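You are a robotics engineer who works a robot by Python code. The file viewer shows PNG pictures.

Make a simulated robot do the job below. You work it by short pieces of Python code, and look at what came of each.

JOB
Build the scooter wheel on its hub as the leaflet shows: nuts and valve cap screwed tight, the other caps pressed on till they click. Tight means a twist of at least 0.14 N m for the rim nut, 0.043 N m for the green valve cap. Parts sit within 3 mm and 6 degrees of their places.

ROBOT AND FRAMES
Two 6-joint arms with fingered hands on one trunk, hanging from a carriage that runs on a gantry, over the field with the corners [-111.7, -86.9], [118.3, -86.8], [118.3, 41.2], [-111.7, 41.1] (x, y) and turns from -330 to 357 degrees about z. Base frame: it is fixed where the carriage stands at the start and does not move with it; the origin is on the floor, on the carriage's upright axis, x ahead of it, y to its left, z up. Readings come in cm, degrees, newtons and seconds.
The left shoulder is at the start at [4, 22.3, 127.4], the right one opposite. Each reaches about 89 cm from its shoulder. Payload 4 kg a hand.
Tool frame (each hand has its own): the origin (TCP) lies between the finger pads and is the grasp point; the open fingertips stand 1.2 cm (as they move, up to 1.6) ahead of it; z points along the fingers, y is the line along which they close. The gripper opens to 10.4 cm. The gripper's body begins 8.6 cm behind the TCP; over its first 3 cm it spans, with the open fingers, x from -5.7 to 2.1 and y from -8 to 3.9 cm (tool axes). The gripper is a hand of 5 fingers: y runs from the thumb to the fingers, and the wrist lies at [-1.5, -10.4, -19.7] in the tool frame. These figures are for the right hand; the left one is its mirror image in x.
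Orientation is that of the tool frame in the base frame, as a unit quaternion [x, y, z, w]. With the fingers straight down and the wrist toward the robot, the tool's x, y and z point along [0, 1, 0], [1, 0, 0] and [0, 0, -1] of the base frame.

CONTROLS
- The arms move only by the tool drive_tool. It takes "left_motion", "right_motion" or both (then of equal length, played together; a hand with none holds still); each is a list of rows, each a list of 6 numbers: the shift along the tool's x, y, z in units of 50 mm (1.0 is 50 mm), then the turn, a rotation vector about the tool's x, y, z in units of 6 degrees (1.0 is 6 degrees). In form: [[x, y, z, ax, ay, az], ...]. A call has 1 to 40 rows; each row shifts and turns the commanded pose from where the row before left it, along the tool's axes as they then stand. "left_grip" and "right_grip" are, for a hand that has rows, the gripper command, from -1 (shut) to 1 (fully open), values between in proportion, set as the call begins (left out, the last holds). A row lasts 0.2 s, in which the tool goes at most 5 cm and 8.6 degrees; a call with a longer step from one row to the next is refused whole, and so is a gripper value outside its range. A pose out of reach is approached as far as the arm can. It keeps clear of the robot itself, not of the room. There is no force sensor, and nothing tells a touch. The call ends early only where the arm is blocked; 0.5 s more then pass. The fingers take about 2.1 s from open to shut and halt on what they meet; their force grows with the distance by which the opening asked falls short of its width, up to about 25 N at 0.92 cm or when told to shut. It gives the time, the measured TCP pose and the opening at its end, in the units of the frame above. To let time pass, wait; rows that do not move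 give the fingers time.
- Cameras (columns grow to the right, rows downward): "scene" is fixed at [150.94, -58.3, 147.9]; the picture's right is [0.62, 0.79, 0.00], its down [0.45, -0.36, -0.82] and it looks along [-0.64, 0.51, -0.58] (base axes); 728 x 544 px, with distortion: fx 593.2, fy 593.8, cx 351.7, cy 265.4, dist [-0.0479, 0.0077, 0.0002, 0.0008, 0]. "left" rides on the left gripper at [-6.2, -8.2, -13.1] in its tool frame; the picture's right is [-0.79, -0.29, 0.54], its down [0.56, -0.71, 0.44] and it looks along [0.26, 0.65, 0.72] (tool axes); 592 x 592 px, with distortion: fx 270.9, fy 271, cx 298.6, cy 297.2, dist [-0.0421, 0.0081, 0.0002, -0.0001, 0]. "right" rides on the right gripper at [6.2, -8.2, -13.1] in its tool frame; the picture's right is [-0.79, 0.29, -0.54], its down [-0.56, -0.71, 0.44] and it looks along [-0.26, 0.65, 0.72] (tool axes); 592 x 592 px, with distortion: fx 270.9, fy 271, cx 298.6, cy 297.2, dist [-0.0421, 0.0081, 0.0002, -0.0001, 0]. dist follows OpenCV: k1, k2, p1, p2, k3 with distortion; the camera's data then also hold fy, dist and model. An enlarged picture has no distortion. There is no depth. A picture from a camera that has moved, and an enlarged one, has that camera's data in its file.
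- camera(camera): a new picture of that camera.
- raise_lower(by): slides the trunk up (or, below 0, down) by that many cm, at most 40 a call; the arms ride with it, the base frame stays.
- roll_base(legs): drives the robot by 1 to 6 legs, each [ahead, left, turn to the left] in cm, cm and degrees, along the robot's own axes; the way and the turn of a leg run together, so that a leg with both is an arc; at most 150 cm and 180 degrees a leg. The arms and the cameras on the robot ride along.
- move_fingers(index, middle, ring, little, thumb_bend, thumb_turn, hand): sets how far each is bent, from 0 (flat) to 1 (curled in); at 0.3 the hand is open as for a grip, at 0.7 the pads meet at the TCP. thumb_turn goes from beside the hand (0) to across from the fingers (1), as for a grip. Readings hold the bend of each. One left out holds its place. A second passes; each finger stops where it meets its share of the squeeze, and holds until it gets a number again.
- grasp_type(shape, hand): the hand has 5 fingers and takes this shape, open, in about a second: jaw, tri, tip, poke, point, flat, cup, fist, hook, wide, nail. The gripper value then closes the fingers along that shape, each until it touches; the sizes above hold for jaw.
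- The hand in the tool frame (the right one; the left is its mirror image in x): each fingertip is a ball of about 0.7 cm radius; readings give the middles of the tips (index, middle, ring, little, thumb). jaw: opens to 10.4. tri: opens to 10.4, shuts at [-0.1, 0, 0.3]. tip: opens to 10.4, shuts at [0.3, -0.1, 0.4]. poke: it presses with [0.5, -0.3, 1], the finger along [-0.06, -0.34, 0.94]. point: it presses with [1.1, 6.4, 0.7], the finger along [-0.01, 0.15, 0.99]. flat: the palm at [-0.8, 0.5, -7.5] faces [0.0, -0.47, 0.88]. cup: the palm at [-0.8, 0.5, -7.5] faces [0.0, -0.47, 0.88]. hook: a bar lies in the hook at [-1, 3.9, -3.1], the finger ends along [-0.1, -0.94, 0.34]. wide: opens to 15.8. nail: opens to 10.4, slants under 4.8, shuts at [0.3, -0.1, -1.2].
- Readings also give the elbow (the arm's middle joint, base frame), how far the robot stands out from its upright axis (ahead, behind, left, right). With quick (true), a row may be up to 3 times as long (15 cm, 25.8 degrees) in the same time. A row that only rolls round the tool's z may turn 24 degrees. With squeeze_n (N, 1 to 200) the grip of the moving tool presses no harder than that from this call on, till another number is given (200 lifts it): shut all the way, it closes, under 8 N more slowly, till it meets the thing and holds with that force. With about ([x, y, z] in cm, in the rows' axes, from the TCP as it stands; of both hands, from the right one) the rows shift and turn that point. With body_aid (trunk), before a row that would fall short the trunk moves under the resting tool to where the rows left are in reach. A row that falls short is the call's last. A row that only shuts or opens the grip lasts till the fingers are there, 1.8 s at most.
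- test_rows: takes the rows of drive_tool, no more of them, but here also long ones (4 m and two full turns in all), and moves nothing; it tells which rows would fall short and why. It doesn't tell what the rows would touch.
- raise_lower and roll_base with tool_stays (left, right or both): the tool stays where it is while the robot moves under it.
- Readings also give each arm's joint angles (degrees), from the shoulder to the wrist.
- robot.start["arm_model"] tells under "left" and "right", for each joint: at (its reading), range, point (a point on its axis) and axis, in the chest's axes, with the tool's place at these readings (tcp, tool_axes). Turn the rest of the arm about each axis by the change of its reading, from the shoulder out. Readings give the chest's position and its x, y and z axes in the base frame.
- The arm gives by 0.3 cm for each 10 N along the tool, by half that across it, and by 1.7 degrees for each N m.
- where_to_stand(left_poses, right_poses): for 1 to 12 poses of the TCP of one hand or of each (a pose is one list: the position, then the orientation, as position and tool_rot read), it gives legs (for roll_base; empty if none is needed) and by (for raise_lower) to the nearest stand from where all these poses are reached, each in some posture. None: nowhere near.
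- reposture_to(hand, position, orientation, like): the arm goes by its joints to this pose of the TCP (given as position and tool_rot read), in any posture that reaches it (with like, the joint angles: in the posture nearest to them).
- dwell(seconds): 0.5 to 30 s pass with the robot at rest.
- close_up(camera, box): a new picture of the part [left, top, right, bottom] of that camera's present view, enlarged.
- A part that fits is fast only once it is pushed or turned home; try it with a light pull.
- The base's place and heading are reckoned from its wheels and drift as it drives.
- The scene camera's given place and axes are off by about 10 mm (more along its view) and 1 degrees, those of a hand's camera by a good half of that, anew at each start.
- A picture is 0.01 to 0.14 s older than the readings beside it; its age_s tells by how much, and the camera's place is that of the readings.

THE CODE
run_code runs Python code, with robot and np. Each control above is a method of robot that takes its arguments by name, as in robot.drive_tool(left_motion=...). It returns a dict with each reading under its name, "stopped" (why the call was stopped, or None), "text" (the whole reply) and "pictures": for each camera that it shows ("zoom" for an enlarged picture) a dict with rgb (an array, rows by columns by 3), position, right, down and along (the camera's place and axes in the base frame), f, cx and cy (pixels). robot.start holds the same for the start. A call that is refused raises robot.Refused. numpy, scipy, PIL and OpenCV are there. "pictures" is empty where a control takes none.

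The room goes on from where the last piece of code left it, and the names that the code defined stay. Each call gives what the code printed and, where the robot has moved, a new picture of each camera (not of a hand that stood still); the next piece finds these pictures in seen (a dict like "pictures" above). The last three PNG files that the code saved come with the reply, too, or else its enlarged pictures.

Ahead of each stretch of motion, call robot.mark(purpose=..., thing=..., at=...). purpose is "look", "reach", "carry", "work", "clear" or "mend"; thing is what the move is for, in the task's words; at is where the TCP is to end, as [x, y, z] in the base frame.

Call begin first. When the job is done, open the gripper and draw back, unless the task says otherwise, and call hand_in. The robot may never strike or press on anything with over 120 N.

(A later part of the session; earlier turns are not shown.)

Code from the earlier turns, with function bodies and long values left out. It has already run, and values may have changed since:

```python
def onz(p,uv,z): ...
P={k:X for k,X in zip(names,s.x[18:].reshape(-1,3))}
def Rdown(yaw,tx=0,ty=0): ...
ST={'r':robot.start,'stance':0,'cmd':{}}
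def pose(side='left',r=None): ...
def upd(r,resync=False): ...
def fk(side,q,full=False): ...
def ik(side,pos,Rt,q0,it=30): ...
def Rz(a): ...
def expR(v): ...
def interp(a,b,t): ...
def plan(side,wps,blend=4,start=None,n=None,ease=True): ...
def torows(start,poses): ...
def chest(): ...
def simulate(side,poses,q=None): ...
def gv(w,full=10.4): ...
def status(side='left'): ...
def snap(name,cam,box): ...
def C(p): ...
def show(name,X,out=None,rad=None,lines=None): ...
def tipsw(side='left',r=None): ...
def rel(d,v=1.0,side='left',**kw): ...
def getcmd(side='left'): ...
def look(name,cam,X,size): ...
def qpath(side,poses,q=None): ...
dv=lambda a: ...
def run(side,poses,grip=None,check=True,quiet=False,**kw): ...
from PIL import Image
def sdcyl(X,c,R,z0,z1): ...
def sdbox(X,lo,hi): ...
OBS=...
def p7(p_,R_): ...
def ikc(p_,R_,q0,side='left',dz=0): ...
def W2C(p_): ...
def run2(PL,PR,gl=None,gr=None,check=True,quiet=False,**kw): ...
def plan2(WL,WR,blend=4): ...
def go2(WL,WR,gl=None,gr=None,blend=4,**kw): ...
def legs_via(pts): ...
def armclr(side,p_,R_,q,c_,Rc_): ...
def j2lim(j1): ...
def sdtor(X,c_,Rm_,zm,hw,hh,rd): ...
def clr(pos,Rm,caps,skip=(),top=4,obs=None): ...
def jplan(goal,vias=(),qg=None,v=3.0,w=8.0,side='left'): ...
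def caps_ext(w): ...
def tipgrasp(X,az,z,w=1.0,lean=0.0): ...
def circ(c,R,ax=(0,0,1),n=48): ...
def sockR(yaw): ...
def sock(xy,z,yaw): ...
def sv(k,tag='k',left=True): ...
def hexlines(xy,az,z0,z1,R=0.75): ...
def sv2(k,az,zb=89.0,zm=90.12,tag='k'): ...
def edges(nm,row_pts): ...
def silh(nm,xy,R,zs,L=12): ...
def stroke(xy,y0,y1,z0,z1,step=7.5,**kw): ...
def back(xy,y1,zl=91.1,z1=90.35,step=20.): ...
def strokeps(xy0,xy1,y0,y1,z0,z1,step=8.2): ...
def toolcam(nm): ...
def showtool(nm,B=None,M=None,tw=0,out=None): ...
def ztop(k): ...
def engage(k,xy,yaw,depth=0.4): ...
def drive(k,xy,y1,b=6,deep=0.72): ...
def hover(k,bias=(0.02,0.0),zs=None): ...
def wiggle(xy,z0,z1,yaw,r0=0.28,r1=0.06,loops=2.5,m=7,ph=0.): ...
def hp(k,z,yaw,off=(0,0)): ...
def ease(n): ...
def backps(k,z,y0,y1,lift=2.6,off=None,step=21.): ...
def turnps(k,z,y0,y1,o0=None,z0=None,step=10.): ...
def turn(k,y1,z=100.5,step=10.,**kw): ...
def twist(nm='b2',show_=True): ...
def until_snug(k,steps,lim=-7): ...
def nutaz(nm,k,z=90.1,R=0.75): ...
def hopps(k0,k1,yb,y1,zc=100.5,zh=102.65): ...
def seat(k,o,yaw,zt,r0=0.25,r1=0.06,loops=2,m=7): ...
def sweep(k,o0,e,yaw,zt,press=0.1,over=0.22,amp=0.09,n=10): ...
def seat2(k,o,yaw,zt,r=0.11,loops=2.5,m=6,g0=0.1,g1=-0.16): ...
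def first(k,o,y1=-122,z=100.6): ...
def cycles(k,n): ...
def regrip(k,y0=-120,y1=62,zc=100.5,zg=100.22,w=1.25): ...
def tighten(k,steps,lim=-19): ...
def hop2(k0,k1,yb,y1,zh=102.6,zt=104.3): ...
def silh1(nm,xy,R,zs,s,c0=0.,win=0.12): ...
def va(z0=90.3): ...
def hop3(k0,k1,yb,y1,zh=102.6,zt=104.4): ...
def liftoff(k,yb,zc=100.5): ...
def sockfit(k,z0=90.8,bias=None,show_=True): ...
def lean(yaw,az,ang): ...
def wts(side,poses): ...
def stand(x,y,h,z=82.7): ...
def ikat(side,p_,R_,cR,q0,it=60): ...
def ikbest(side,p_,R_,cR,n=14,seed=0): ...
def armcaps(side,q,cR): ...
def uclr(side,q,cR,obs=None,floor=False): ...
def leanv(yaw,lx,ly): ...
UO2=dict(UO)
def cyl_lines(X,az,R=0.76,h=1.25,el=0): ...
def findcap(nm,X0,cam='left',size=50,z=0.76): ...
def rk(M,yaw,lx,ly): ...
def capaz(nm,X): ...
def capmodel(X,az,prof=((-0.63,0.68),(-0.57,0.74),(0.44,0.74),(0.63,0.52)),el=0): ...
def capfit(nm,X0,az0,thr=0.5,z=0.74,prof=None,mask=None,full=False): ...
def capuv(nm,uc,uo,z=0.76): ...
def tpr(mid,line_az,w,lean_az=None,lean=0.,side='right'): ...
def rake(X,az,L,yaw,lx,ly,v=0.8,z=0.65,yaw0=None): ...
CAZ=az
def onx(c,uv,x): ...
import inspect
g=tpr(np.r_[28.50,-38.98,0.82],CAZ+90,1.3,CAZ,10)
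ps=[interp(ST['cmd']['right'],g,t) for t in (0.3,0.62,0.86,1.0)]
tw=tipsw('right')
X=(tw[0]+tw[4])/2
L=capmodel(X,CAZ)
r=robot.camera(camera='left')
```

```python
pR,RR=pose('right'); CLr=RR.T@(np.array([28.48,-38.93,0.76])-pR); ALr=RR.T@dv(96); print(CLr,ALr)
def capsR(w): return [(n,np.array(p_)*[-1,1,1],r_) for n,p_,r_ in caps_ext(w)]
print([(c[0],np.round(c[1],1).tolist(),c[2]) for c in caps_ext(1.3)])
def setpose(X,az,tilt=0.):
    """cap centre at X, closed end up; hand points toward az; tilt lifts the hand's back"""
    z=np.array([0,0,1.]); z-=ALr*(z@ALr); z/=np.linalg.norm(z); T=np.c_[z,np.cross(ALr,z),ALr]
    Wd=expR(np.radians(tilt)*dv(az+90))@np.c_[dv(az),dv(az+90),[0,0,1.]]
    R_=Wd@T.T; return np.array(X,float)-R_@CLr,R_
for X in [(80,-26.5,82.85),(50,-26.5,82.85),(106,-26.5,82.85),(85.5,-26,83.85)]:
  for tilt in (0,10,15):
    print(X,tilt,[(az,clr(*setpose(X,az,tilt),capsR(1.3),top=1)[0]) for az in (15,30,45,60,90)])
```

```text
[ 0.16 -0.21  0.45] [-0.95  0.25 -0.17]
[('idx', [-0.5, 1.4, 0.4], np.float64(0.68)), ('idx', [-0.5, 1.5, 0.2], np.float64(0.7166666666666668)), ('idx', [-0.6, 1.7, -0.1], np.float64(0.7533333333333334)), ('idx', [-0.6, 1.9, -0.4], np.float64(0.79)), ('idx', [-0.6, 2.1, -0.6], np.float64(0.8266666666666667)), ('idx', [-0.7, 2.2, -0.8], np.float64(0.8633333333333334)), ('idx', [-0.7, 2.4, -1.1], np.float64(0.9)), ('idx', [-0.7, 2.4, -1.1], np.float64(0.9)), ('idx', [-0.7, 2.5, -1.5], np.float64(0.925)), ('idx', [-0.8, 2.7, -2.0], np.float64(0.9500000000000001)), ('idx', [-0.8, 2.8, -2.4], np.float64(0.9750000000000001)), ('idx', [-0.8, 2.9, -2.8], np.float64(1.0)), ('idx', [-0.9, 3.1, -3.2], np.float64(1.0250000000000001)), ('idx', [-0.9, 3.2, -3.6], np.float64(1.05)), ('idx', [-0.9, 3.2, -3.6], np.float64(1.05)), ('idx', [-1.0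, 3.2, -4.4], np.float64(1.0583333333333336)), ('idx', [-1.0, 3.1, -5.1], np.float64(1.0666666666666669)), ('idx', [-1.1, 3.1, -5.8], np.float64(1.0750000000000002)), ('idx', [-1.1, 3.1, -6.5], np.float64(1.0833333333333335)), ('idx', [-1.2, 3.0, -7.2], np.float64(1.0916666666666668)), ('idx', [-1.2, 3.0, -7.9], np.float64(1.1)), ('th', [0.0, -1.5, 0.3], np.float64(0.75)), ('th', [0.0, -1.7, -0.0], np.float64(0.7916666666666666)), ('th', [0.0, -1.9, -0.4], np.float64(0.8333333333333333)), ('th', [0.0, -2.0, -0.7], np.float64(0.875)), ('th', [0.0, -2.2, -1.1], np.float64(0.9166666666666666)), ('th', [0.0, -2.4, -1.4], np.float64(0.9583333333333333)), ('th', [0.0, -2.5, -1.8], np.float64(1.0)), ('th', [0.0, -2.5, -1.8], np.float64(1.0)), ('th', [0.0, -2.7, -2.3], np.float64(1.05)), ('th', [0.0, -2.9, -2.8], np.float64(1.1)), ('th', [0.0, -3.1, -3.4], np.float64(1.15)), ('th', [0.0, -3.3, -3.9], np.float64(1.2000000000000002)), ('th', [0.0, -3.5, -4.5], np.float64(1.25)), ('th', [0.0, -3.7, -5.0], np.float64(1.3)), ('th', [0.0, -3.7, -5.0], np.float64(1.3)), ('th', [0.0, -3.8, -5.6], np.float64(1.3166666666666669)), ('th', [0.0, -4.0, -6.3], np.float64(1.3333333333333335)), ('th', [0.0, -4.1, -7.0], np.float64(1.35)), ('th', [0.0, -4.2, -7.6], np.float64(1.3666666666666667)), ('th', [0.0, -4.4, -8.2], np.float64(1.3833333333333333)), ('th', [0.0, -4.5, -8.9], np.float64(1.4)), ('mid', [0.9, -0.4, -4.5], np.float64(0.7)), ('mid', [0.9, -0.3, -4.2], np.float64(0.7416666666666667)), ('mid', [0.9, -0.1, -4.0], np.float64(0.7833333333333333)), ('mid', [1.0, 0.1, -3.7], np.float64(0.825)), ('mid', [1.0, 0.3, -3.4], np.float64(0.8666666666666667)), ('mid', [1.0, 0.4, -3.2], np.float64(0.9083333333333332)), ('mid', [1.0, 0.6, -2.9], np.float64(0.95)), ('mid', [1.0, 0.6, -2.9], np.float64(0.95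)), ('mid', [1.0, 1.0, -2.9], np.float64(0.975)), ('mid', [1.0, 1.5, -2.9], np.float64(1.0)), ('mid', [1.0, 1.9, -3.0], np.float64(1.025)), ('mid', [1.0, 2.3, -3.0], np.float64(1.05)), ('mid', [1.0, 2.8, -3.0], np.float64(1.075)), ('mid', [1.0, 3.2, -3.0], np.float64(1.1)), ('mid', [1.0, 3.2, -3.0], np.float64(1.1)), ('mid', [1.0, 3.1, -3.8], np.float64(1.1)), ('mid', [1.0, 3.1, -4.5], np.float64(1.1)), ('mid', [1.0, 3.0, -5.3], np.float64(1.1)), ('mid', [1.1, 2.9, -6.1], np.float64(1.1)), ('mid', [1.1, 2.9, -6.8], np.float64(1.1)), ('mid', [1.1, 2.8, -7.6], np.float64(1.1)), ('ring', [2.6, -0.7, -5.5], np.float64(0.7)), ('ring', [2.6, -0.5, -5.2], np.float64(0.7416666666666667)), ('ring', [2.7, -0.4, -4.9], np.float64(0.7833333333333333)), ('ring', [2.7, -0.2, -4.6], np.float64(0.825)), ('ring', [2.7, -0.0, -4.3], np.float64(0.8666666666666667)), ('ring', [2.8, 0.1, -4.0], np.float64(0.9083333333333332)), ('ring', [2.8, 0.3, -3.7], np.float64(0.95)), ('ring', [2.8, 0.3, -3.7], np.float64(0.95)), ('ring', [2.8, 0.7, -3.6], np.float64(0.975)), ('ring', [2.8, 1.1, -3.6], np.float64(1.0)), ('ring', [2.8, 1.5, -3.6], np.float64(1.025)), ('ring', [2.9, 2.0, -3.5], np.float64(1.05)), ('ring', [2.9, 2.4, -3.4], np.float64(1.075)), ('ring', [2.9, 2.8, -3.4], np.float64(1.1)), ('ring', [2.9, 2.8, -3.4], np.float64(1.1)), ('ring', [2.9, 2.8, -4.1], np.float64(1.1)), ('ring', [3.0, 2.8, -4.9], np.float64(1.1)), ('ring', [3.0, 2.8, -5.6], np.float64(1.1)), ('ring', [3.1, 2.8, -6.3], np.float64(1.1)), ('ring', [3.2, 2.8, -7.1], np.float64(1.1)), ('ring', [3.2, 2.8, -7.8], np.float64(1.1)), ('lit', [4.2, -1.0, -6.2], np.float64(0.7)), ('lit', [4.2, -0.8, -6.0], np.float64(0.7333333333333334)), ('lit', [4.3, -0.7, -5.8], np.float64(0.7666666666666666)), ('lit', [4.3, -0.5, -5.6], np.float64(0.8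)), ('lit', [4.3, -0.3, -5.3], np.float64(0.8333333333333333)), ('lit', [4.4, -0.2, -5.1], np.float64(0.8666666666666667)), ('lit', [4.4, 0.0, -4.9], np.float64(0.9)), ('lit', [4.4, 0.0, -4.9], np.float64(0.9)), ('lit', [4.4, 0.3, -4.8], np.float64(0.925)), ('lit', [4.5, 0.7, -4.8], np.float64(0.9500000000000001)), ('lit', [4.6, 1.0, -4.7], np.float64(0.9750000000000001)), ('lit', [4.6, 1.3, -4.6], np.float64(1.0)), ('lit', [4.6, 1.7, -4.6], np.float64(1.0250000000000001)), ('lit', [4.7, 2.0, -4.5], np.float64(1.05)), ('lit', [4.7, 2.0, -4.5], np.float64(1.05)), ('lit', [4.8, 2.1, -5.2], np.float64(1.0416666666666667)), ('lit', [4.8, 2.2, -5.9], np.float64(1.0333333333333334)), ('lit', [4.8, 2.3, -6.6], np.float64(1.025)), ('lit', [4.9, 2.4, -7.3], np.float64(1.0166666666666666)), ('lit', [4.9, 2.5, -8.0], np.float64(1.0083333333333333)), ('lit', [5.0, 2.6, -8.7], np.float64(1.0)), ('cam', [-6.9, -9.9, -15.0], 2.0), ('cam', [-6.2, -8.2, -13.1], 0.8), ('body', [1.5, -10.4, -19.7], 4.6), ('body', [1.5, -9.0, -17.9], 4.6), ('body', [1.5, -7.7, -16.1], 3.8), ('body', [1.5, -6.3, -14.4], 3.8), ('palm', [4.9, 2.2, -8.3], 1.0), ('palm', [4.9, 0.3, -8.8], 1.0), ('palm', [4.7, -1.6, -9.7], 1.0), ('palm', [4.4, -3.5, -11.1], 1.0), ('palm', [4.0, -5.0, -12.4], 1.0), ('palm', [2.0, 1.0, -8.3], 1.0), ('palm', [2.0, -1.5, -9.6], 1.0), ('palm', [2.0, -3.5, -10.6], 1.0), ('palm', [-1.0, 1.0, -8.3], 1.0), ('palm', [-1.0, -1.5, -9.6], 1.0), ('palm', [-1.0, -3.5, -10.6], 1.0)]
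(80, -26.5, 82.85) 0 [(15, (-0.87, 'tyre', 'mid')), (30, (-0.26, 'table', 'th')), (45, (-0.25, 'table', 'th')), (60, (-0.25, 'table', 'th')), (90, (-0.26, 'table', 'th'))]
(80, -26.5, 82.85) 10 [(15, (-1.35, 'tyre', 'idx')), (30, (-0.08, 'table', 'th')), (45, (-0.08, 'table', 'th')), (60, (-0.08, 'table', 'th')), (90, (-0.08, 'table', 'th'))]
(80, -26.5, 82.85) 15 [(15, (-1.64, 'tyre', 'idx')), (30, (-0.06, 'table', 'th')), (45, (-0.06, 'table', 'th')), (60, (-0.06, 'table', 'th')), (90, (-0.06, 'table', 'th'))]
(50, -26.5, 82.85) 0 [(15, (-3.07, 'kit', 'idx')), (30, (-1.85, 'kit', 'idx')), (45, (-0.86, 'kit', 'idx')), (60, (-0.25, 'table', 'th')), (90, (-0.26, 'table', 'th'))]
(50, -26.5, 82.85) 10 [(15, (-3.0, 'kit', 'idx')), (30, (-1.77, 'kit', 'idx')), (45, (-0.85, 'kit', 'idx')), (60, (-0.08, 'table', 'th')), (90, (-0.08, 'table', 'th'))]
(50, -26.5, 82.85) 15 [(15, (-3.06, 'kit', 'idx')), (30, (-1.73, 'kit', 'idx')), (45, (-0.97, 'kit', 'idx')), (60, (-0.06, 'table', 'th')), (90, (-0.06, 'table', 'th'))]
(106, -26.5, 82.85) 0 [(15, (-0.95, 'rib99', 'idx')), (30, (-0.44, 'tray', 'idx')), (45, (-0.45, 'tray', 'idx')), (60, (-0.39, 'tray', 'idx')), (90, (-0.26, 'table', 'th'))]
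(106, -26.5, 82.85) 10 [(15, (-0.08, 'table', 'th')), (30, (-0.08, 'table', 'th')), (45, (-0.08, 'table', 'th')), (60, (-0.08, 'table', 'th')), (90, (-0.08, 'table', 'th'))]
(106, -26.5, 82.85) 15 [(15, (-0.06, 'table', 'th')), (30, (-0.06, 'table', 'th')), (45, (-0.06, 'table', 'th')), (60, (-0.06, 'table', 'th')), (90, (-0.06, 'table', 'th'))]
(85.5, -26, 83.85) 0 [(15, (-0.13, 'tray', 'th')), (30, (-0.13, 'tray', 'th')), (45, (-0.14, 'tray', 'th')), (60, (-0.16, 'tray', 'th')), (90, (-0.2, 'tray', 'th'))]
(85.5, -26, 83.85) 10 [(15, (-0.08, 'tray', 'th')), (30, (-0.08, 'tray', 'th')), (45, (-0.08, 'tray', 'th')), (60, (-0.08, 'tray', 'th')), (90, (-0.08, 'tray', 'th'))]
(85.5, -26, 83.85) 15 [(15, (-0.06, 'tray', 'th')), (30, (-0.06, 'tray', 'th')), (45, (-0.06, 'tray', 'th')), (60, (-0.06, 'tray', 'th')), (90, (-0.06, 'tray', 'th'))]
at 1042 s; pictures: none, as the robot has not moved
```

```python
for k in 'abcd': OBS['nut'+k]=('c',OBS['nut'+k][1],0.75,88.4,89.6)
for k in 'abcd':
    row=[]
    for az in range(-180,180,15):
        p_,R_=tipgrasp(P['stud_'+k],az,90.45,1.3)
        d=min(clr(p_,R_,caps_ext(w),skip=('stud'+k,'nut'+k),top=1)[0][0] for w in (1.3,2.0)); row.append((az,d))
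    print(k,[(a,d) for a,d in row if d>0.3])
def okq(q,ok,m): return ok and m>8 and q[1]>j2lim(max(q[0],0))+3 and abs(q[5])>14
def anyik(side,p_,R_,cR,seeds):
    out=[]
    for q0 in seeds:
        q,ok,m=ikat(side,p_,R_,cR,np.array(q0,float),40)
        if okq(q,ok,m): out.append(q.round())
    return out
cR=stand(43,-17,-40,145)
print('holder',ikbest('left',np.array([117.27,8.4,94.15]),Rdown(90),cR))
for X,az in [((81,-26,82.95),45),((81,-26,82.95),70),((50,-26,82.95),75),((107,-26,82.95),30)]:
    print(X,az,ikbest('right',*setpose(X,az,10),cR))
for k,azs in dict(a=(-64,116),b=(38,-142),c=(-72,108),d=(50,-130)).items():
    for az in azs: print(k,az,ikbest('left',*tipgrasp(P['stud_'+k],az,90.45,1.3),cR))
```

```text
a [(-75, 0.39), (-60, 0.44), (-15, 0.31), (105, 0.57), (120, 0.59), (135, 0.38), (150, 0.47)]
b [(-165, 0.38), (-150, 0.81), (-135, 1.02), (-120, 0.62), (15, 0.56), (30, 0.95), (45, 0.91), (60, 0.45)]
c [(-75, 0.54), (-60, 0.94), (-45, 0.91), (-30, 0.45), (105, 0.37), (120, 0.8), (135, 1.02), (150, 0.61)]
d [(-165, 0.38), (-135, 0.32), (-120, 0.45), (15, 0.38), (30, 0.37), (45, 0.57), (60, 0.61)]
holder [(array([ 30.,  31.,   0.,  39.,  -8., -87., 111.]), np.float64(27.7))]
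(81, -26, 82.95) 45 []
(81, -26, 82.95) 70 []
(50, -26, 82.95) 75 []
(107, -26, 82.95) 30 []
a -64 []
a 116 []
b 38 []
b -142 [(array([ -43.,   30.,    0.,  111., -113.,   64.,   85.]), np.float64(23.1))]
c -72 [(array([-54.,   1.,   0., 130.,  18., -39., -26.]), np.float64(12.4))]
c 108 []
d 50 []
d -130 [(array([ -30.,   26.,    0.,  107., -116.,   65.,   98.]), np.float64(35.5)), (array([-32.,   8.,   0., 127.,  44., -82., -72.]), np.float64(17.4))]
at 1042 s; pictures: none, as the robot has not moved
```

```python
import itertools,time
t0=time.time()
def wdist(side,p_,R_,cR):
    sg=1 if side=='left' else -1
    w=p_+R_@np.array([1.5*sg,-10.4,-19.7]); sh=cR[0]+cR[1]@fk(side,np.zeros(7),True)[3][1]; return np.linalg.norm(w-sh)
print(fk('left',np.array([0,0,0,2,0,0,0.]),True)[3].round(1))
SEEDS=[(0,20,0,90,0,-60,0),(0,20,0,90,0,-60,110),(0,20,0,90,0,-60,-110),(0,20,0,90,-100,60,90),(0,20,0,90,100,60,-90),(0,20,0,90,90,-60,-90),(0,20,0,90,-90,-60,90)]
def first(side,p_,R_,cR,seeds=SEEDS):
    if not 24<wdist(side,p_,R_,cR)<70: return None
    for q0 in seeds:
        q,ok,m=ikat(side,p_,R_,cR,np.array(q0,float),25)
        if okq(q,ok,m) and q[3]>20: return q.round()
    return None
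res={}
for x,y,h in itertools.product((30,36,42),(-20,-12),(-50,-30,-10,10)):
    row=[]
    for z in (135,145,155):
        cR=stand(x,y,h,z)
        a=[yw for yw in (90,-90) if first('left',np.array([117.27,8.4,94.15]),Rdown(yw),cR) is not None]
        b=[(X[0],az) for X,az in [((81,-26,82.95),45),((50,-26,82.95),70),((50,-26,82.95),100)] if first('right',*setpose(X,az,10),cR) is not None]
        row.append((z,a,b))
    print((x,y,h),row)
print(time.time()-t0)
```

```text
[[  4.   15.2   0. ]
 [  4.   22.3   0. ]
 [  4.   22.3 -10.3]
 [  7.   22.3 -34.4]
 [  4.3  22.3 -44.4]
 [  5.1  28.6 -65.4]
 [  5.3  28.6 -70.9]]
(30, -20, -50) [(135, [], []), (145, [], []), (155, [], [])]
(30, -20, -30) [(135, [], []), (145, [], [(50, 70)]), (155, [], [])]
(30, -20, -10) [(135, [], [(81, 45)]), (145, [], [(50, 70)]), (155, [], [])]
(30, -20, 10) [(135, [], [(81, 45), (50, 70)]), (145, [], [(50, 70)]), (155, [], [])]
(30, -12, -50) [(135, [], []), (145, [], []), (155, [], [])]
(30, -12, -30) [(135, [], []), (145, [], []), (155, [], [])]
(30, -12, -10) [(135, [], []), (145, [], []), (155, [], [])]
(30, -12, 10) [(135, [], [(81, 45), (50, 70)]), (145, [], [(50, 70)]), (155, [], [])]
(36, -20, -50) [(135, [90], []), (145, [], []), (155, [], [])]
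(36, -20, -30) [(135, [], []), (145, [], []), (155, [], [])]
(36, -20, -10) [(135, [], [(81, 45)]), (145, [], [(50, 70)]), (155, [], [])]
(36, -20, 10) [(135, [], [(81, 45), (50, 70)]), (145, [], [(81, 45), (50, 70)]), (155, [], [])]
(36, -12, -50) [(135, [90], []), (145, [], []), (155, [], [])]
(36, -12, -30) [(135, [], []), (145, [], []), (155, [], [])]
(36, -12, -10) [(135, [], [(81, 45)]), (145, [], []), (155, [], [])]
(36, -12, 10) [(135, [], [(81, 45), (50, 70)]), (145, [], [(50, 70)]), (155, [], [])]
(42, -20, -50) [(135, [90], []), (145, [90], []), (155, [], [])]
(42, -20, -30) [(135, [90], []), (145, [], []), (155, [], [])]
(42, -20, -10) [(135, [], [(81, 45), (50, 70)]), (145, [], [(50, 70)]), (155, [], [])]
(42, -20, 10) [(135, [], [(81, 45), (50, 70)]), (145, [], [(81, 45), (50, 70)]), (155, [], [(50, 70)])]
(42, -12, -50) [(135, [90, -90], []), (145, [90], []), (155, [], [])]
(42, -12, -30) [(135, [90], [(81, 45)]), (145, [], []), (155, [], [])]
(42, -12, -10) [(135, [], [(81, 45)]), (145, [], [(50, 70)]), (155, [], [])]
(42, -12, 10) [(135, [], [(81, 45), (50, 70)]), (145, [], [(81, 45), (50, 70)]), (155, [], [])]
6.747022867202759
at 1042 s; pictures: none, as the robot has not moved
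```

```python
t0=time.time()
SD=[((81,-26,82.95),az) for az in (35,50,70,90)]+[((50,-26,82.95),az) for az in (60,80,100)]+[((106,-26,82.95),az) for az in (0,20,40,60)]
SAZ=dict(a=(-65,112),b=(38,-140),c=(-55,130),d=(52,-120))
for x,y,h in itertools.product((40,46,52,60,68),(-20,-12),(-40,-25,-10,5)):
    row=[]
    for z in (138,146,154):
        cR=stand(x,y,h,z)
        a=[yw for yw in (90,-90) if first('left',np.array([117.27,8.4,94.15]),Rdown(yw),cR) is not None]
        if not a: continue
        b=[(X[0],az) for X,az in SD if first('right',*setpose(X,az,10),cR) is not None]
        s=''.join(k for k in 'abcd' if any(first('left',*tipgrasp(P['stud_'+k],az,90.45,1.3),cR) is not None for az in SAZ[k]))
        if b: row.append((z,a,b,s))
    if row: print((x,y,h),row)
print(time.time()-t0)
```

```text
(46, -20, -25) [(138, [90], [(81, 50)], 'bd'), (146, [90], [(50, 60)], 'abd')]
(46, -12, -25) [(138, [90, -90], [(81, 35), (81, 50)], 'bd')]
(52, -20, -40) [(154, [90], [(50, 60)], 'bd')]
(52, -20, -25) [(138, [90, -90], [(81, 35), (81, 50), (50, 60)], 'bd'), (146, [90, -90], [(81, 35), (50, 60)], 'bd'), (154, [90], [(50, 60), (50, 80)], 'bd')]
(52, -20, -10) [(138, [90, -90], [(81, 35), (81, 50), (50, 60), (106, 20)], 'bcd'), (146, [90], [(81, 35), (81, 50), (50, 60), (50, 80)], 'bcd')]
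(52, -12, -40) [(138, [-90], [(81, 35), (81, 50)], 'bd')]
(52, -12, -25) [(138, [-90], [(81, 35), (81, 50)], 'bd'), (146, [90, -90], [(81, 35), (50, 60)], 'bd')]
(52, -12, -10) [(138, [90, -90], [(81, 35), (81, 50), (50, 60), (106, 0), (106, 20)], ''), (146, [90], [(81, 35), (81, 50), (50, 60)], '')]
(60, -20, -40) [(146, [90, -90], [(81, 35), (81, 50)], 'd'), (154, [90, -90], [(50, 60), (50, 80)], 'bd')]
(60, -20, -25) [(138, [-90], [(81, 35), (81, 50), (50, 60)], 'd'), (146, [90, -90], [(81, 35), (81, 50), (81, 70), (50, 60)], 'bd'), (154, [90, -90], [(50, 60), (50, 80), (50, 100)], 'bd')]
(60, -20, -10) [(138, [90, -90], [(81, 35), (81, 50), (50, 60), (50, 80), (106, 20), (106, 40)], 'bd'), (146, [90, -90], [(81, 35), (81, 50), (81, 70), (50, 60), (50, 80)], 'bd'), (154, [90], [(81, 35), (50, 60), (50, 80), (50, 100)], 'bcd')]
(60, -20, 5) [(138, [90, -90], [(81, 35), (81, 50), (81, 70), (50, 80), (106, 20), (106, 40), (106, 60)], ''), (146, [90], [(81, 35), (81, 50), (81, 70), (50, 60), (50, 80), (50, 100), (106, 20)], 'bc')]
(60, -12, -40) [(146, [-90], [(81, 35)], '')]
(60, -12, -25) [(138, [-90], [(81, 35), (81, 50), (50, 60), (106, 20)], ''), (146, [90, -90], [(81, 35), (81, 50), (50, 60)], 'b'), (154, [90, -90], [(50, 80)], 'b')]
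(60, -12, -10) [(138, [90, -90], [(81, 35), (81, 50), (50, 60), (50, 80), (106, 0), (106, 20), (106, 40)], ''), (146, [90, -90], [(81, 35), (81, 50), (81, 70), (50, 60), (50, 80), (106, 0)], ''), (154, [90, -90], [(50, 80), (50, 100)], '')]
(60, -12, 5) [(138, [-90], [(81, 35), (81, 50), (81, 70), (50, 80), (50, 100), (106, 0), (106, 20), (106, 40), (106, 60)], ''), (146, [90, -90], [(81, 35), (81, 50), (81, 70), (50, 60), (50, 80), (50, 100), (106, 0), (106, 20)], '')]
(68, -20, -40) [(138, [90], [(81, 35)], ''), (146, [90], [(81, 35), (81, 50)], ''), (154, [90, -90], [(50, 60), (50, 80), (50, 100)], 'd')]
(68, -20, -25) [(138, [-90], [(81, 35), (81, 50), (50, 60)], ''), (146, [90, -90], [(81, 35), (81, 50), (50, 60), (50, 80)], ''), (154, [90, -90], [(81, 35), (50, 60), (50, 80), (50, 100)], 'd')]
(68, -20, -10) [(138, [-90], [(81, 35), (81, 50), (50, 80), (106, 20), (106, 40), (106, 60)], ''), (146, [90, -90], [(81, 35), (81, 50), (81, 70), (50, 60), (50, 80), (50, 100), (106, 20), (106, 40)], 'd'), (154, [90, -90], [(81, 35), (81, 50), (50, 80), (50, 100)], 'bd')]
(68, -20, 5) [(138, [90, -90], [(81, 35), (81, 50), (81, 70), (50, 100), (106, 20), (106, 40), (106, 60)], ''), (146, [90, -90], [(81, 35), (81, 50), (81, 70), (81, 90), (50, 60), (50, 80), (50, 100), (106, 20), (106, 40)], 'b'), (154, [90, -90], [(81, 35), (81, 50), (81, 70), (50, 100)], 'bcd')]
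(68, -12, -40) [(146, [-90], [(81, 35)], '')]
(68, -12, -25) [(138, [-90], [(81, 35), (81, 50), (50, 60), (106, 20), (106, 40)], ''), (146, [-90], [(81, 35), (81, 50), (50, 60)], ''), (154, [90, -90], [(81, 35), (50, 100)], '')]
(68, -12, -10) [(138, [-90], [(81, 35), (81, 50), (50, 60), (50, 80), (106, 0), (106, 20), (106, 40), (106, 60)], ''), (146, [-90], [(81, 35), (81, 50), (81, 70), (50, 60), (50, 80), (106, 0), (106, 20)], ''), (154, [90, -90], [(81, 35), (50, 100)], '')]
(68, -12, 5) [(138, [-90], [(81, 35), (81, 50), (81, 70), (50, 100), (106, 0), (106, 20), (106, 40), (106, 60)], ''), (146, [-90], [(81, 35), (81, 50), (81, 70), (50, 60), (50, 80), (50, 100), (106, 0), (106, 20), (106, 40), (106, 60)], ''), (154, [-90], [(81, 35), (81, 50)], '')]
41.3581223487854
at 1042 s; pictures: none, as the robot has not moved
```

```python
UO3={'top':('b',(-28,-30,76),(128,45,82.05)),'kit':('b',(-25,-28,82),(44.5,9,95.5)),'tyre':('c',np.array([67.79,-13.25]),13.2,82,91.7),'leaf1':OBS['leaf1'],'leaf2':OBS['leaf2'],'tray':OBS['tray'],'leg':UO2['leg'],'shelf':UO2['shelf'],'pillar':('b',(113,-85,0),(135,-60,200))}
for S in [(54,-19.5,-15,146),(58,-19.5,-12,144)]:
  cR=stand(*S)
  print(S,'holder',ikbest('left',np.array([117.27,8.4,94.15]),Rdown(90),cR),ikbest('left',np.array([117.27,8.4,106]),Rdown(90),cR))
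  for X,az,tl in [((80.5,-25,82.92),50,12),((81,-25.5,82.92),45,12),((81,-24,82.92),60,12),((50,-24,82.92),70,12),((51,-25,82.92),65,12),((90,-19,83.9),45,15),((89,-19,83.9),35,15)]:
    g_=setpose(X,az,tl); s=ikbest('right',*g_,cR)
    print(X,az,tl,s,clr(*g_,capsR(2.6),top=3), [min(uclr('right',q,cR,UO3).values()) for q,m in s][:1])
```

```text
(54, -19.5, -15, 146) holder [(array([ 31.,  17.,   0.,  59., 158.,  95., -86.]), np.float64(6.4)), (array([ 33.,   5.,   0.,  47., -32., -88., 105.]), np.float64(26.7))] [(array([ 32.,  21.,   0.,  79., 158., 114., -96.]), np.float64(0.8)), (array([  33.,    7.,    0.,   68.,  -32., -106.,   93.]), np.float64(8.8))]
(80.5, -25, 82.92) 50 12 [(array([  -1.,   -1.,    0.,   40., -105.,   89.,  -27.]), np.float64(22.4))] [(-0.16, 'table', 'th'), (0.4, 'tyre', 'mid'), (1.67, 'tray', 'th')] [(-0.1, 'th')]
(81, -25.5, 82.92) 45 12 [(array([  -3.,   -1.,    0.,   42., -101.,   86.,  -26.]), np.float64(22.3))] [(-0.16, 'table', 'th'), (0.76, 'tyre', 'idx'), (1.3, 'tray', 'th')] [(-0.1, 'th')]
(81, -24, 82.92) 60 12 [(array([   7.,   -1.,    0.,   31., -113.,   94.,  -30.]), np.float64(20.7))] [(-0.16, 'table', 'th'), (0.49, 'tyre', 'mid'), (0.89, 'tray', 'th')] [(-0.2, 'th')]
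(50, -24, 82.92) 70 12 [(array([ -32.,    7.,    0.,   61., -116.,  100.,  -42.]), np.float64(15.4))] [(-0.63, 'kit', 'idx'), (-0.16, 'table', 'th'), (6.74, 'tyre', 'th')] [(-1.0, 'idx')]
(51, -25, 82.92) 65 12 [(array([ -32.,    8.,    0.,   60., -110.,   98.,  -41.]), np.float64(17.5))] [(-0.16, 'table', 'th'), (0.2, 'kit', 'idx'), (6.73, 'tyre', 'th')] [(0.1, 'th')]
(90, -19, 83.9) 45 15 [(array([   9.,   -9.,    0.,   31., -107.,   78.,  -22.]), np.float64(14.4))] [(-0.5, 'rib91', 'th'), (-0.17, 'tray', 'th'), (0.83, 'table', 'th')] [(0.3, 'th')]
(89, -19, 83.9) 35 15 [(array([  -0.,  -10.,    0.,   42., -102.,   72.,  -20.]), np.float64(13.0))] [(-0.17, 'tray', 'th'), (-0.01, 'rib87', 'th'), (0.63, 'rib91', 'th')] [(0.4, 'th')]
(58, -19.5, -12, 144) holder [(array([ 26.,  15.,   0.,  74., 156., 103., -90.]), np.float64(8.2)), (array([ 27.,   2.,   0.,  61., -35., -95., 100.]), np.float64(20.4))] [(array([  30.,    3.,    0.,   78.,  -37., -111.,   88.]), np.float64(4.4))]
(80.5, -25, 82.92) 50 12 [(array([ -12.,    1.,    0.,   56., -101.,   90.,  -22.]), np.float64(24.5))] [(-0.16, 'table', 'th'), (0.4, 'tyre', 'mid'), (1.67, 'tray', 'th')] [(0.1, 'idx')]
(81, -25.5, 82.92) 45 12 [(array([-14.,   1.,   0.,  57., -97.,  86., -22.]), np.float64(24.4))] [(-0.16, 'table', 'th'), (0.76, 'tyre', 'idx'), (1.3, 'tray', 'th')] [(0.0, 'th')]
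(81, -24, 82.92) 60 12 [(array([  -6.,    1.,    0.,   50., -109.,   96.,  -23.]), np.float64(18.5))] [(-0.16, 'table', 'th'), (0.49, 'tyre', 'mid'), (0.89, 'tray', 'th')] [(-0.6, 'th')]
(50, -24, 82.92) 70 12 [(array([ -40.,    8.,    0.,   67., -112.,   97.,  -43.]), np.float64(18.0))] [(-0.63, 'kit', 'idx'), (-0.16, 'table', 'th'), (6.74, 'tyre', 'th')] [(-0.7, 'idx')]
(51, -25, 82.92) 65 12 [(array([ -41.,    9.,    0.,   66., -106.,   95.,  -43.]), np.float64(20.0))] [(-0.16, 'table', 'th'), (0.2, 'kit', 'idx'), (6.73, 'tyre', 'th')] [(-0.3, 'idx')]
(90, -19, 83.9) 45 15 [(array([  -4.,   -7.,    0.,   52., -106.,   81.,  -14.]), np.float64(15.9)), (array([  -6.,  -12.,    0.,   76.,   66.,  -87., -172.]), np.float64(0.0))] [(-0.5, 'rib91', 'th'), (-0.17, 'tray', 'th'), (0.83, 'table', 'th')] [(0.2, 'th')]
(89, -19, 83.9) 35 15 [(array([ -11.,   -9.,    0.,   58., -101.,   73.,  -15.]), np.float64(14.3)), (array([ -13.,  -13.,    0.,   83.,   68.,  -78., -172.]), np.float64(0.2))] [(-0.17, 'tray', 'th'), (-0.01, 'rib87', 'th'), (0.63, 'rib91', 'th')] [(0.4, 'th')]
at 1042 s; pictures: none, as the robot has not moved
```

```python
out=[]
for S in itertools.product((50,56,62),(-20,-14),(-35,-20,-5),(142,148,154)):
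  cR=stand(*S)
  ql=first('left',np.array([117.27,8.4,94.15]),Rdown(90),cR,[(30,10,0,50,-30,-88,105)]); 
  q2,ok2,m2=ikat('left',np.array([117.27,8.4,99.5]),Rdown(90),cR,np.array((30,10,0,50,-30,-88,105.)))
  if ql is None or not ok2 or m2<6: continue
  for X,azs in [((81,-26,82.92),(35,45)),((52,-26,82.92),(50,60)),((107,-25,82.92),(-10,5,20,35)),((93,-27,83.9),(0,15,30)),((89,-19,83.9),(10,20,30)),((94,-18,83.9),(10,20,30))]:
    for az in azs:
      for tl in (12,20):
        g_=setpose(X,az,tl); q,ok,m=ikat('right',*g_,cR,np.array((0,0,0,70,65,-70,-150.)))
        if ok and m>4 and q[5]<-15 and q[1]>j2lim(max(q[0],0))+1.5:
            cl=[c for c in clr(*g_,capsR(2.0),top=3) if c[0]<-0.1 and not(c[1] in('table','tray') and c[2]=='th' and c[0]>-0.2)]
            if not cl: out.append((round(m,1),S,X,az,tl,q.round().tolist()))
out.sort(reverse=True)
for o in out[:25]: print(o)
```

```text
(np.float64(18.7), (56, -14, -5, 142), (93, -27, 83.9), 0, 20, [-23.0, -3.0, 0.0, 100.0, 79.0, -41.0, -153.0])
(np.float64(18.4), (56, -14, -5, 142), (107, -25, 82.92), 5, 20, [1.0, -5.0, 0.0, 76.0, 76.0, -45.0, -152.0])
(np.float64(15.7), (56, -14, -5, 142), (94, -18, 83.9), 30, 20, [-10.0, -6.0, 0.0, 90.0, 71.0, -70.0, -156.0])
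(np.float64(15.6), (62, -20, -5, 142), (107, -25, 82.92), 20, 20, [-3.0, -7.0, 0.0, 80.0, 72.0, -59.0, -156.0])
(np.float64(14.7), (56, -20, -5, 142), (107, -25, 82.92), 20, 20, [8.0, -7.0, 0.0, 68.0, 74.0, -57.0, -157.0])
(np.float64(14.5), (56, -14, -5, 142), (107, -25, 82.92), 20, 20, [8.0, 0.0, 0.0, 68.0, 80.0, -60.0, -157.0])
(np.float64(14.3), (56, -14, -5, 142), (89, -19, 83.9), 30, 20, [-18.0, -5.0, 0.0, 96.0, 73.0, -70.0, -158.0])
(np.float64(13.5), (56, -14, -5, 142), (94, -18, 83.9), 20, 20, [-15.0, -9.0, 0.0, 93.0, 70.0, -61.0, -156.0])
(np.float64(12.3), (62, -20, -5, 142), (107, -25, 82.92), 35, 20, [5.0, -4.0, 0.0, 71.0, 74.0, -73.0, -160.0])
(np.float64(9.5), (50, -14, -20, 142), (81, -26, 82.92), 35, 20, [-6.0, -4.0, 0.0, 84.0, 71.0, -88.0, -162.0])
(np.float64(8.3), (56, -20, -5, 142), (81, -26, 82.92), 35, 20, [-26.0, -1.0, 0.0, 100.0, 78.0, -74.0, -164.0])
(np.float64(8.1), (56, -20, -5, 142), (81, -26, 82.92), 45, 20, [-21.0, 1.0, 0.0, 96.0, 76.0, -83.0, -164.0])
(np.float64(8.0), (56, -14, -5, 142), (81, -26, 82.92), 35, 20, [-26.0, 10.0, 0.0, 98.0, 88.0, -72.0, -164.0])
(np.float64(7.9), (56, -20, -5, 142), (107, -25, 82.92), 35, 20, [18.0, -4.0, 0.0, 54.0, 76.0, -71.0, -164.0])
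(np.float64(7.5), (56, -14, -5, 142), (81, -26, 82.92), 45, 20, [-20.0, 10.0, 0.0, 95.0, 86.0, -82.0, -165.0])
(np.float64(6.5), (50, -14, -20, 142), (81, -26, 82.92), 45, 20, [-0.0, -4.0, 0.0, 78.0, 69.0, -97.0, -165.0])
(np.float64(6.4), (56, -14, -5, 142), (107, -25, 82.92), 35, 20, [19.0, 3.0, 0.0, 52.0, 81.0, -75.0, -166.0])
(np.float64(4.4), (62, -20, -5, 142), (81, -26, 82.92), 45, 20, [-30.0, 2.0, 0.0, 101.0, 78.0, -82.0, -168.0])
at 1042 s; pictures: none, as the robot has not moved
```

```python
GX=np.array([85.22,-5.05,83.67]); GAZ=20
for S in [(56,-14,-5,142),(56,-14,-5,136),(62,-14,-5,142),(62,-12,5,142),(19,-18.5,-49.6,140),(30,-18,-45,142)]:
  cR=stand(*S); print(S)
  for side in ('right','left'):
    for laz in (110,290):
      row=[]
      for al in (20,30,42):
        g_=tpr(np.r_[GX[:2],83.78],laz,1.1,GAZ,al,side)
        s=[q.astype(int).tolist() for q,m in ikbest(side,*g_,cR) if m>5 and q[1]>j2lim(max(q[0],0))+1.5]
        cl=[c for c in clr(*g_,capsR(2.2) if side=='right' else caps_ext(2.2),skip=('green',),top=3) if not(c[1]=='tray' and c[2] in('th','idx'))][:1]
        if s: row.append((al,s,cl))
      if row: print('   ',side,laz,row)
```

```text
(56, -14, -5, 142)
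    left 290 [(20, [[-14, 10, 0, 91, -129, 70, 126], [-15, -6, 0, 108, 32, -84, -46]], [(1.03, 'table', 'th')]), (30, [[-9, 11, 0, 84, -126, 77, 129], [-11, -3, 0, 102, 39, -89, -39]], [(0.28, 'cap2', 'lit')]), (42, [[-3, 11, 0, 73, -122, 84, 131], [-5, 1, 0, 93, 48, -94, -33]], [(-0.85, 'cap2', 'lit')])]
(56, -14, -5, 136)
    left 290 [(20, [[-15, 13, 0, 103, -130, 77, 136], [-16, -8, 0, 119, 30, -93, -41]], [(1.03, 'table', 'th')]), (30, [[-11, 13, 0, 96, -125, 83, 138], [-12, -3, 0, 114, 39, -98, -32]], [(0.28, 'cap2', 'lit')]), (42, [[-5, 13, 0, 86, -120, 90, 141], [-7, 1, 0, 106, 49, -102, -25]], [(-0.85, 'cap2', 'lit')])]
(62, -14, -5, 142)
    left 290 [(20, [[-24, 11, 0, 98, -129, 67, 125], [-25, -8, 0, 114, 31, -82, -49]], [(1.03, 'table', 'th')]), (30, [[-19, 11, 0, 92, -125, 75, 129], [-20, -4, 0, 110, 38, -88, -41]], [(0.28, 'cap2', 'lit')]), (42, [[-13, 12, 0, 82, -121, 82, 132], [-15, 0, 0, 102, 47, -94, -34]], [(-0.85, 'cap2', 'lit')])]
(62, -12, 5, 142)
    left 290 [(20, [[-18, 0, 0, 96, -140, 77, 119]], [(1.03, 'table', 'th')]), (30, [[-13, 1, 0, 89, -137, 83, 123]], [(0.28, 'cap2', 'lit')]), (42, [[-7, 2, 0, 78, -134, 90, 128]], [(-0.85, 'cap2', 'lit')])]
(19, -18.5, -49.6, 140)
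    left 290 [(20, [[-9, 55, 0, 61, 106, -50, -47], [-4, 49, 0, 34, -65, 58, 105]], [(1.03, 'table', 'th')]), (30, [[9, 51, 0, 38, 102, -69, -54]], [(0.28, 'cap2', 'lit')])]
(30, -18, -45, 142)
    left 290 [(20, [[-22, 47, 0, 62, -66, 44, 114], [-26, 53, 0, 87, 94, -37, -32]], [(1.03, 'table', 'th')]), (30, [[-13, 45, 0, 50, -67, 58, 115], [-17, 51, 0, 75, 103, -51, -38]], [(0.28, 'cap2', 'lit')]), (42, [[1, 42, 0, 28, -72, 75, 112], [-4, 47, 0, 57, 106, -68, -42]], [(-0.85, 'cap2', 'lit')])]
at 1042 s; pictures: none, as the robot has not moved
```

```python
c0,Rc0=chest()
def relp(v): return c0+Rc0@np.array(v,float)
cl_,cr_=ST['cmd']['left'],ST['cmd']['right']
for tl_ in [((8,24,-44),100),((8,28,-44),100),((10,30,-46),95),((6,30,-46),80)]:
    WL=[(relp(tl_[0]),Rdown(90+tl_[1]),2.6,6)]
    PL=plan('left',WL); print(tl_,simulate('left',PL))
for tr_ in [(10,-33,-50),(10,-30,-48)]:
    WR=[(cr_[0]+[0,0,3],cr_[1],1.0),(relp(tr_),Rz(-20)@cr_[1],3.2,6)]
    PR=plan('right',WR); print(tr_,len(PR),simulate('right',PR))
```

```text
((8, 24, -44), 100) {'ok': False, 'at': array([-28.93, -43.64,  28.37]), 'q': array([-52., -23.,   0., 117., -55., -73., 113.])}
((8, 28, -44), 100) {'ok': False, 'at': array([-30.63, -43.07,  30.69]), 'q': array([-53., -23.,   0., 122., -53., -75., 108.])}
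((10, 30, -46), 95) {'ok': False, 'at': array([-31.39, -40.36,  33.28]), 'q': array([-52., -23.,   0., 127., -54., -74.,  96.])}
((6, 30, -46), 80) {'ok': False, 'at': array([-31.39, -43.69,  33.28]), 'q': array([-63., -23.,   0., 128., -54., -58.,  93.])}
(10, -33, -50) 13 {'ok': False, 'at': array([ 31.89, -39.02,  31.29]), 'q': array([-66.,  63.,   0., 106., -63.,  29.,  79.])}
(10, -30, -48) 14 {'ok': False, 'at': array([ 29.05, -39.02,  33.33]), 'q': array([-66.,  68.,   0., 113., -65.,  22.,  85.])}
at 1042 s; pictures: none, as the robot has not moved
```

```python
qL=np.array(ST['r']['left_joint angles']); qR=np.array(ST['r']['right_joint angles'])
out=[]
for x,y,z,yw in itertools.product((2,8,14),(26,32,38,44),(-52,-48),(100,120,140)):
    q,ok,m=ikc(relp((x,y,z)),Rdown(90+yw),qL,'left')
    if ok and m>6 and q[1]>-12 and q[5]<-15: out.append(((x,y,z,yw),q.round().astype(int).tolist()))
for o in out: print('L',o)
out=[]
for x,y,z,dy in itertools.product((4,10),(-18,-24,-30),(-58,-52),(-30,0,20)):
    q,ok,m=ikc(relp((x,y,z)),Rz(dy)@cr_[1],qR,'right')
    if ok and m>6 and q[1]>-12 and q[5]<-15: out.append(((x,y,z,dy),q.round().astype(int).tolist()))
for o in out: print('R',o)
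```

```text
L ((2, 32, -52, 140), [-50, -12, 0, 125, -34, -101, 134])
L ((2, 38, -52, 120), [-57, 2, 0, 126, -30, -90, 127])
L ((2, 38, -52, 140), [-52, 6, 0, 127, -17, -105, 144])
L ((2, 38, -48, 120), [-59, 2, 0, 134, -30, -95, 124])
L ((2, 44, -52, 140), [-56, 27, 0, 127, 1, -103, 158])
L ((8, 32, -52, 140), [-39, -11, 0, 122, -35, -108, 132])
L ((8, 38, -52, 100), [-52, 0, 0, 124, -36, -82, 109])
L ((8, 38, -52, 120), [-46, 2, 0, 124, -30, -98, 122])
L ((8, 38, -48, 100), [-54, 0, 0, 132, -36, -87, 105])
L ((8, 38, -48, 120), [-47, 2, 0, 132, -30, -104, 119])
L ((8, 44, -52, 100), [-55, 19, 0, 124, -23, -84, 120])
L ((8, 44, -52, 120), [-49, 20, 0, 124, -14, -99, 133])
L ((8, 44, -48, 100), [-59, 24, 0, 132, -20, -90, 122])
L ((8, 44, -48, 120), [-52, 25, 0, 132, -10, -105, 136])
L ((14, 38, -52, 100), [-41, 0, 0, 122, -36, -89, 104])
L ((14, 38, -52, 120), [-34, 2, 0, 120, -31, -104, 118])
L ((14, 38, -48, 100), [-42, 0, 0, 129, -36, -94, 100])
L ((14, 44, -52, 100), [-44, 17, 0, 122, -22, -91, 113])
L ((14, 44, -52, 120), [-37, 18, 0, 120, -15, -105, 127])
L ((14, 44, -48, 100), [-46, 21, 0, 130, -19, -97, 114])
R ((4, -18, -58, 0), [-51, 6, 0, 126, 43, -79, -84])
R ((4, -18, -58, 20), [-45, 0, 0, 124, 34, -96, -100])
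R ((4, -18, -52, 0), [-56, 8, 0, 138, 43, -83, -77])
R ((4, -18, -52, 20), [-48, 0, 0, 136, 35, -104, -94])
R ((4, -24, -58, 0), [-53, 24, 0, 124, 56, -68, -80])
R ((4, -24, -58, 20), [-47, 17, 0, 123, 49, -88, -94])
R ((4, -24, -52, 20), [-52, 25, 0, 136, 53, -87, -84])
R ((4, -30, -58, 0), [-56, 40, 0, 120, 70, -56, -81])
R ((4, -30, -58, 20), [-49, 34, 0, 120, 62, -77, -93])
R ((4, -30, -52, 20), [-59, 51, 0, 132, 68, -65, -81])
R ((10, -18, -58, -30), [-51, 6, 0, 125, 43, -60, -60])
R ((10, -18, -58, 0), [-41, 6, 0, 123, 43, -85, -80])
R ((10, -18, -58, 20), [-35, 0, 0, 121, 35, -102, -96])
R ((10, -18, -52, -30), [-56, 8, 0, 137, 41, -64, -53])
R ((10, -18, -52, 0), [-45, 8, 0, 136, 44, -90, -72])
R ((10, -24, -58, -30), [-53, 24, 0, 124, 54, -49, -55])
R ((10, -24, -58, 0), [-43, 23, 0, 122, 56, -75, -76])
R ((10, -24, -58, 20), [-37, 16, 0, 120, 50, -94, -91])
R ((10, -24, -52, 0), [-49, 32, 0, 134, 59, -72, -65])
R ((10, -24, -52, 20), [-41, 23, 0, 133, 56, -95, -81])
R ((10, -30, -58, -30), [-56, 40, 0, 120, 68, -38, -56])
R ((10, -30, -58, 0), [-46, 38, 0, 118, 70, -65, -77])
R ((10, -30, -58, 20), [-39, 31, 0, 117, 63, -85, -90])
R ((10, -30, -52, 0), [-56, 56, 0, 130, 74, -51, -66])
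R ((10, -30, -52, 20), [-46, 45, 0, 129, 70, -77, -80])
at 1042 s; pictures: none, as the robot has not moved
```

```python
p=snap('sc','scene',[150,0,400,187]); c=C(p); k=p['rgb'].shape[1]/250
def sp(u,v): return np.array([(u-150)*k,v*k])
for nm_,uv,z in [('bl',(215,115),82.05),('br',(291,160),82.05),('tl',(251,15),109),('tr',(340,42),109),('foot',(351,143),82.05)]: print(nm_,onz(c,sp(*uv),z).round(1))
WL=[(relp((8,38,-48)),Rdown(90+105),2.6,6)]
WR=[(cr_[0]+[0,0,3],cr_[1],1.0),(relp((10,-24,-58)),cr_[1],3.0,6)]
PL,PR=plan2(WL,WR); sL,sR=simulate('left',PL),simulate('right',PR); print(len(PL),sL,sR)
print('L rise',uclr('left',sL['q'],stand(-0.9,-49.05,90,125),UO3)); print('R rise',uclr('right',sR['q'],stand(-0.9,-49.05,90,136),UO3))
for z in (90,100,110,120,130,140,150): print(z,min(uclr('left',sL['q'],stand(-0.9,-49.05,90,z),UO3).values()),min(uclr('right',sR['q'],stand(-0.9,-49.05,90,z),UO3).values()))
```

```text
bl [-9.  15.1 82. ]
br [31.7 15.7 82. ]
tl [ -6.7  29.3 109. ]
tr [ 32.2  31.6 109. ]
foot [32.7 34.6 82. ]
11 {'ok': True, 'margin': np.float64(11.9), 'jump': np.float64(4.6), 'elbow_z': 56, 'q': array([-52.,   0.,   0., 132., -35., -91., 108.])} {'ok': True, 'margin': np.float64(22.0), 'jump': np.float64(11.6), 'elbow_z': 49, 'q': array([-43.,  23.,   0., 122.,  56., -75., -76.])}
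L rise {'top': (7.4, 'cam'), 'kit': (4.1, 'cam'), 'tyre': (76.0, 'sh'), 'leaf1': (105.4, 'sh'), 'leaf2': (49.7, 'cam'), 'tray': (102.7, 'sh'), 'leg': (10.8, 'cam'), 'shelf': (54.8, 'th'), 'pillar': (122.5, 'sh')}
R rise {'top': (1.7, 'lit'), 'kit': (1.0, 'fore'), 'tyre': (20.9, 'fore'), 'leaf1': (64.0, 'fore'), 'leaf2': (42.8, 'fore'), 'tray': (45.9, 'fore'), 'leg': (35.8, 'mid'), 'shelf': (52.8, 'th'), 'pillar': (70.7, 'upper')}
90 (3.3, 'fore') (9.5, 'sh')
100 (3.3, 'fore') (9.1, 'fore')
110 (0.5, 'cam') (0.6, 'fore')
120 (3.0, 'cam') (-1.2, 'fore')
130 (4.3, 'cam') (0.8, 'fore')
140 (10.4, 'cam') (1.7, 'wrist')
150 (17.6, 'th') (3.7, 'lit')
at 1042 s; pictures: sc.png
```

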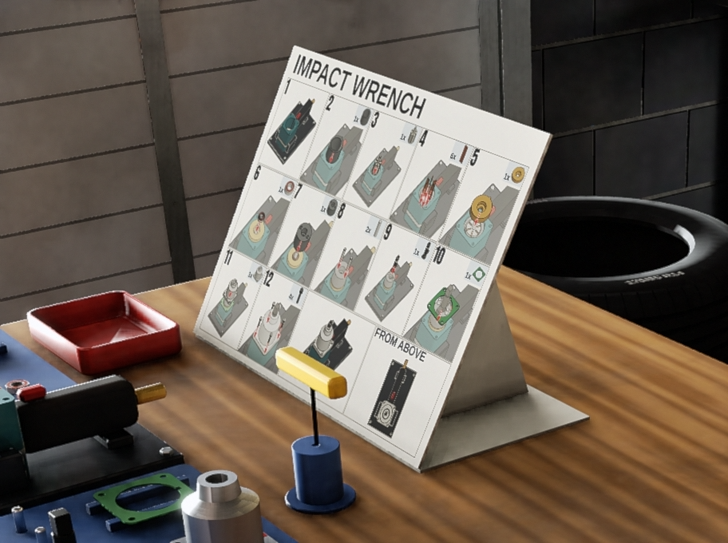

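```python
UO3['leaf2']=('b',(-9,15,82),(33,22,96)); UO3['leaf2b']=('b',(-9,22,82),(33,35,109.5))
WL=[(relp((2,38,-49)),Rdown(90+120),2.4,6)]
WR=[(cr_[0]+[0,0,3],cr_[1],1.0),(relp((1,-24,-62)),cr_[1],3.0,6)]
PL,PR=plan2(WL,WR); sL,sR=simulate('left',PL),simulate('right',PR); print(len(PL),sL,sR)
def minclr(side,q,cR):
    o=uclr(side,q,cR,UO3); k=min(o,key=lambda k:o[k][0]); return o[k]+(k,)
print([min(minclr(s_,q_,stand(-0.9,-49.05,90,z)) for z in np.arange(83,163,2.)) for s_,q_ in (('left',sL['q']),('right',sR['q']))])
print([min(minclr(s_,q_,chest()) for q_,ok in qpath(s_,P_)) for s_,P_ in (('left',PL),('right',PR))])
def basepath(pts,start=None,n=14):
    c,Rc=chest(); p=c[:2].copy(); h=np.degrees(np.arctan2(Rc[1,0],Rc[0,0])); out=[]
    for a,l,t in legs_via(pts):
        for i in range(n):
            p=p+(Rz(h+t/n/2)@np.array([a,l,0]))[:2]/n; h+=t/n; out.append((p[0],p[1],h))
    return out
def mouthclr(q,cR):
    p_,R_=fk('left',q); X=np.array([cR[0]+cR[1]@(p_+R_@np.array([0,0,t])) for t in (4,8,12)]); 
    return min((round(float(({'c':sdcyl,'b':sdbox,'t':sdtor}[b[0]](X,*b[1:])-1).min()),1),k) for k,b in UO3.items())
for pts_ in ([(-4,-22,0),(56,-14,-5)],[(-4,-22,-15),(56,-14,-5)],[(-4,-22,-15),(30,-20,-15),(56,-14,-5)]):
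    B=basepath(pts_)
    print(pts_,[min(minclr(s_,q_,stand(*b,162.5)) for b in B) for s_,q_ in (('left',sL['q']),('right',sR['q']))],min(mouthclr(sL['q'],stand(*b,162.5)) for b in B),'max x at y<-23',max(b[0] for b in B if b[1]<-23))
print(robot.test_rows(left_motion=torows(cl_,PL),right_motion=torows(cr_,PR))['text'][:300])
```

```text
11 {'ok': True, 'margin': np.float64(7.3), 'jump': np.float64(4.6), 'elbow_z': 56, 'q': array([-59.,   2.,   0., 132., -30., -94., 125.])} {'ok': True, 'margin': np.float64(13.2), 'jump': np.float64(10.5), 'elbow_z': 49, 'q': array([-53.,  20.,   0., 116.,  56., -65., -88.])}
[(5.5, 'cam', 'top'), (7.6, 'sh', 'top')]
[(4.1, 'cam', 'leg'), (2.7, 'fore', 'shelf')]
[(-4, -22, 0), (56, -14, -5)] [(3.1, 'idx', 'leaf2b'), (10.0, 'idx', 'kit')] (0.2, 'leaf2b') max x at y<-23 -2.523177755732333
[(-4, -22, -15), (56, -14, -5)] [(4.2, 'idx', 'leaf2b'), (10.6, 'idx', 'kit')] (3.4, 'leaf2b') max x at y<-23 -2.7562146581159155
[(-4, -22, -15), (30, -20, -15), (56, -14, -5)] [(5.5, 'idx', 'leaf2b'), (11.0, 'idx', 'kit')] (4.7, 'leaf2') max x at y<-23 -2.7562146581159155
every row is in reach
left fingertips at the last pose, as now bent (base frame): [[-40.4, -47.1, 33.4], [-39.5, -48.6, 33.4], [-37.1, -49.2, 40.4], [-36.1, -50.5, 40.8], [-37.5, -46.4, 33.5]]
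right fingertips at the last pose, as now bent (base frame): [[22.1, -48.5, 20.6], [23.8, -46.2, 25.7], [24
at 1042 s; pictures: scene
```

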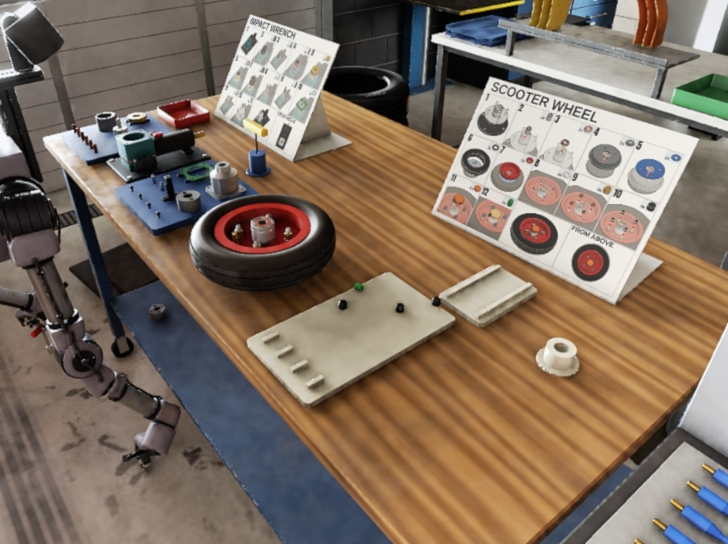

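```python
robot.mark(purpose='mend',thing='black nut cap',at=list(map(float,PR[-1][0])))
run2(PL,PR)
print(ST['r']['right_fingertips'],ST['r']['left_fingertips'])
tw=tipsw('right'); X=(tw[0]+tw[4])/2
look('f5','right',X,100)
pR,RR=pose('right'); Xc=pR+RR@CLr; a=RR@ALr
show('f5',[Xc],lines=[circ(Xc-0.63*a,0.68,a),circ(Xc+0.63*a,0.52,a)])
```

```text
left t 1045.0 pos [-38.88 -47.    33.81] yaw -150.0 dev [ 0.02  0.07 -0.01] rot dev [ 0.14 -0.21 -0.  ] w 1.12 q [-59.   2.   0. 132. -30. -94. 125.] chest z 82.83
right t 1045.0 pos [ 23.27 -48.16  20.73] yaw 171.3 dev [ 0.17 -0.11 -0.1 ] rot dev [ 0.05  0.11 -0.1 ] w 1.12 q [-53.  20.   0. 115.  56. -65. -88.] chest z 82.83
[[0.67, 0.99, 0.43], [-1.05, -0.25, -5.86], [-2.72, -0.48, -6.51], [-4.28, -0.71, -7.03], [0.09, -1.36, 0.28]] [[-0.63, 1.24, 0.37], [1.02, 1.34, 0.43], [2.66, -0.44, -6.57], [4.3, -0.72, -7.04], [0.01, -1.54, 0.25]]
at 1045 s; pictures: scene, right, left, f5.png
```

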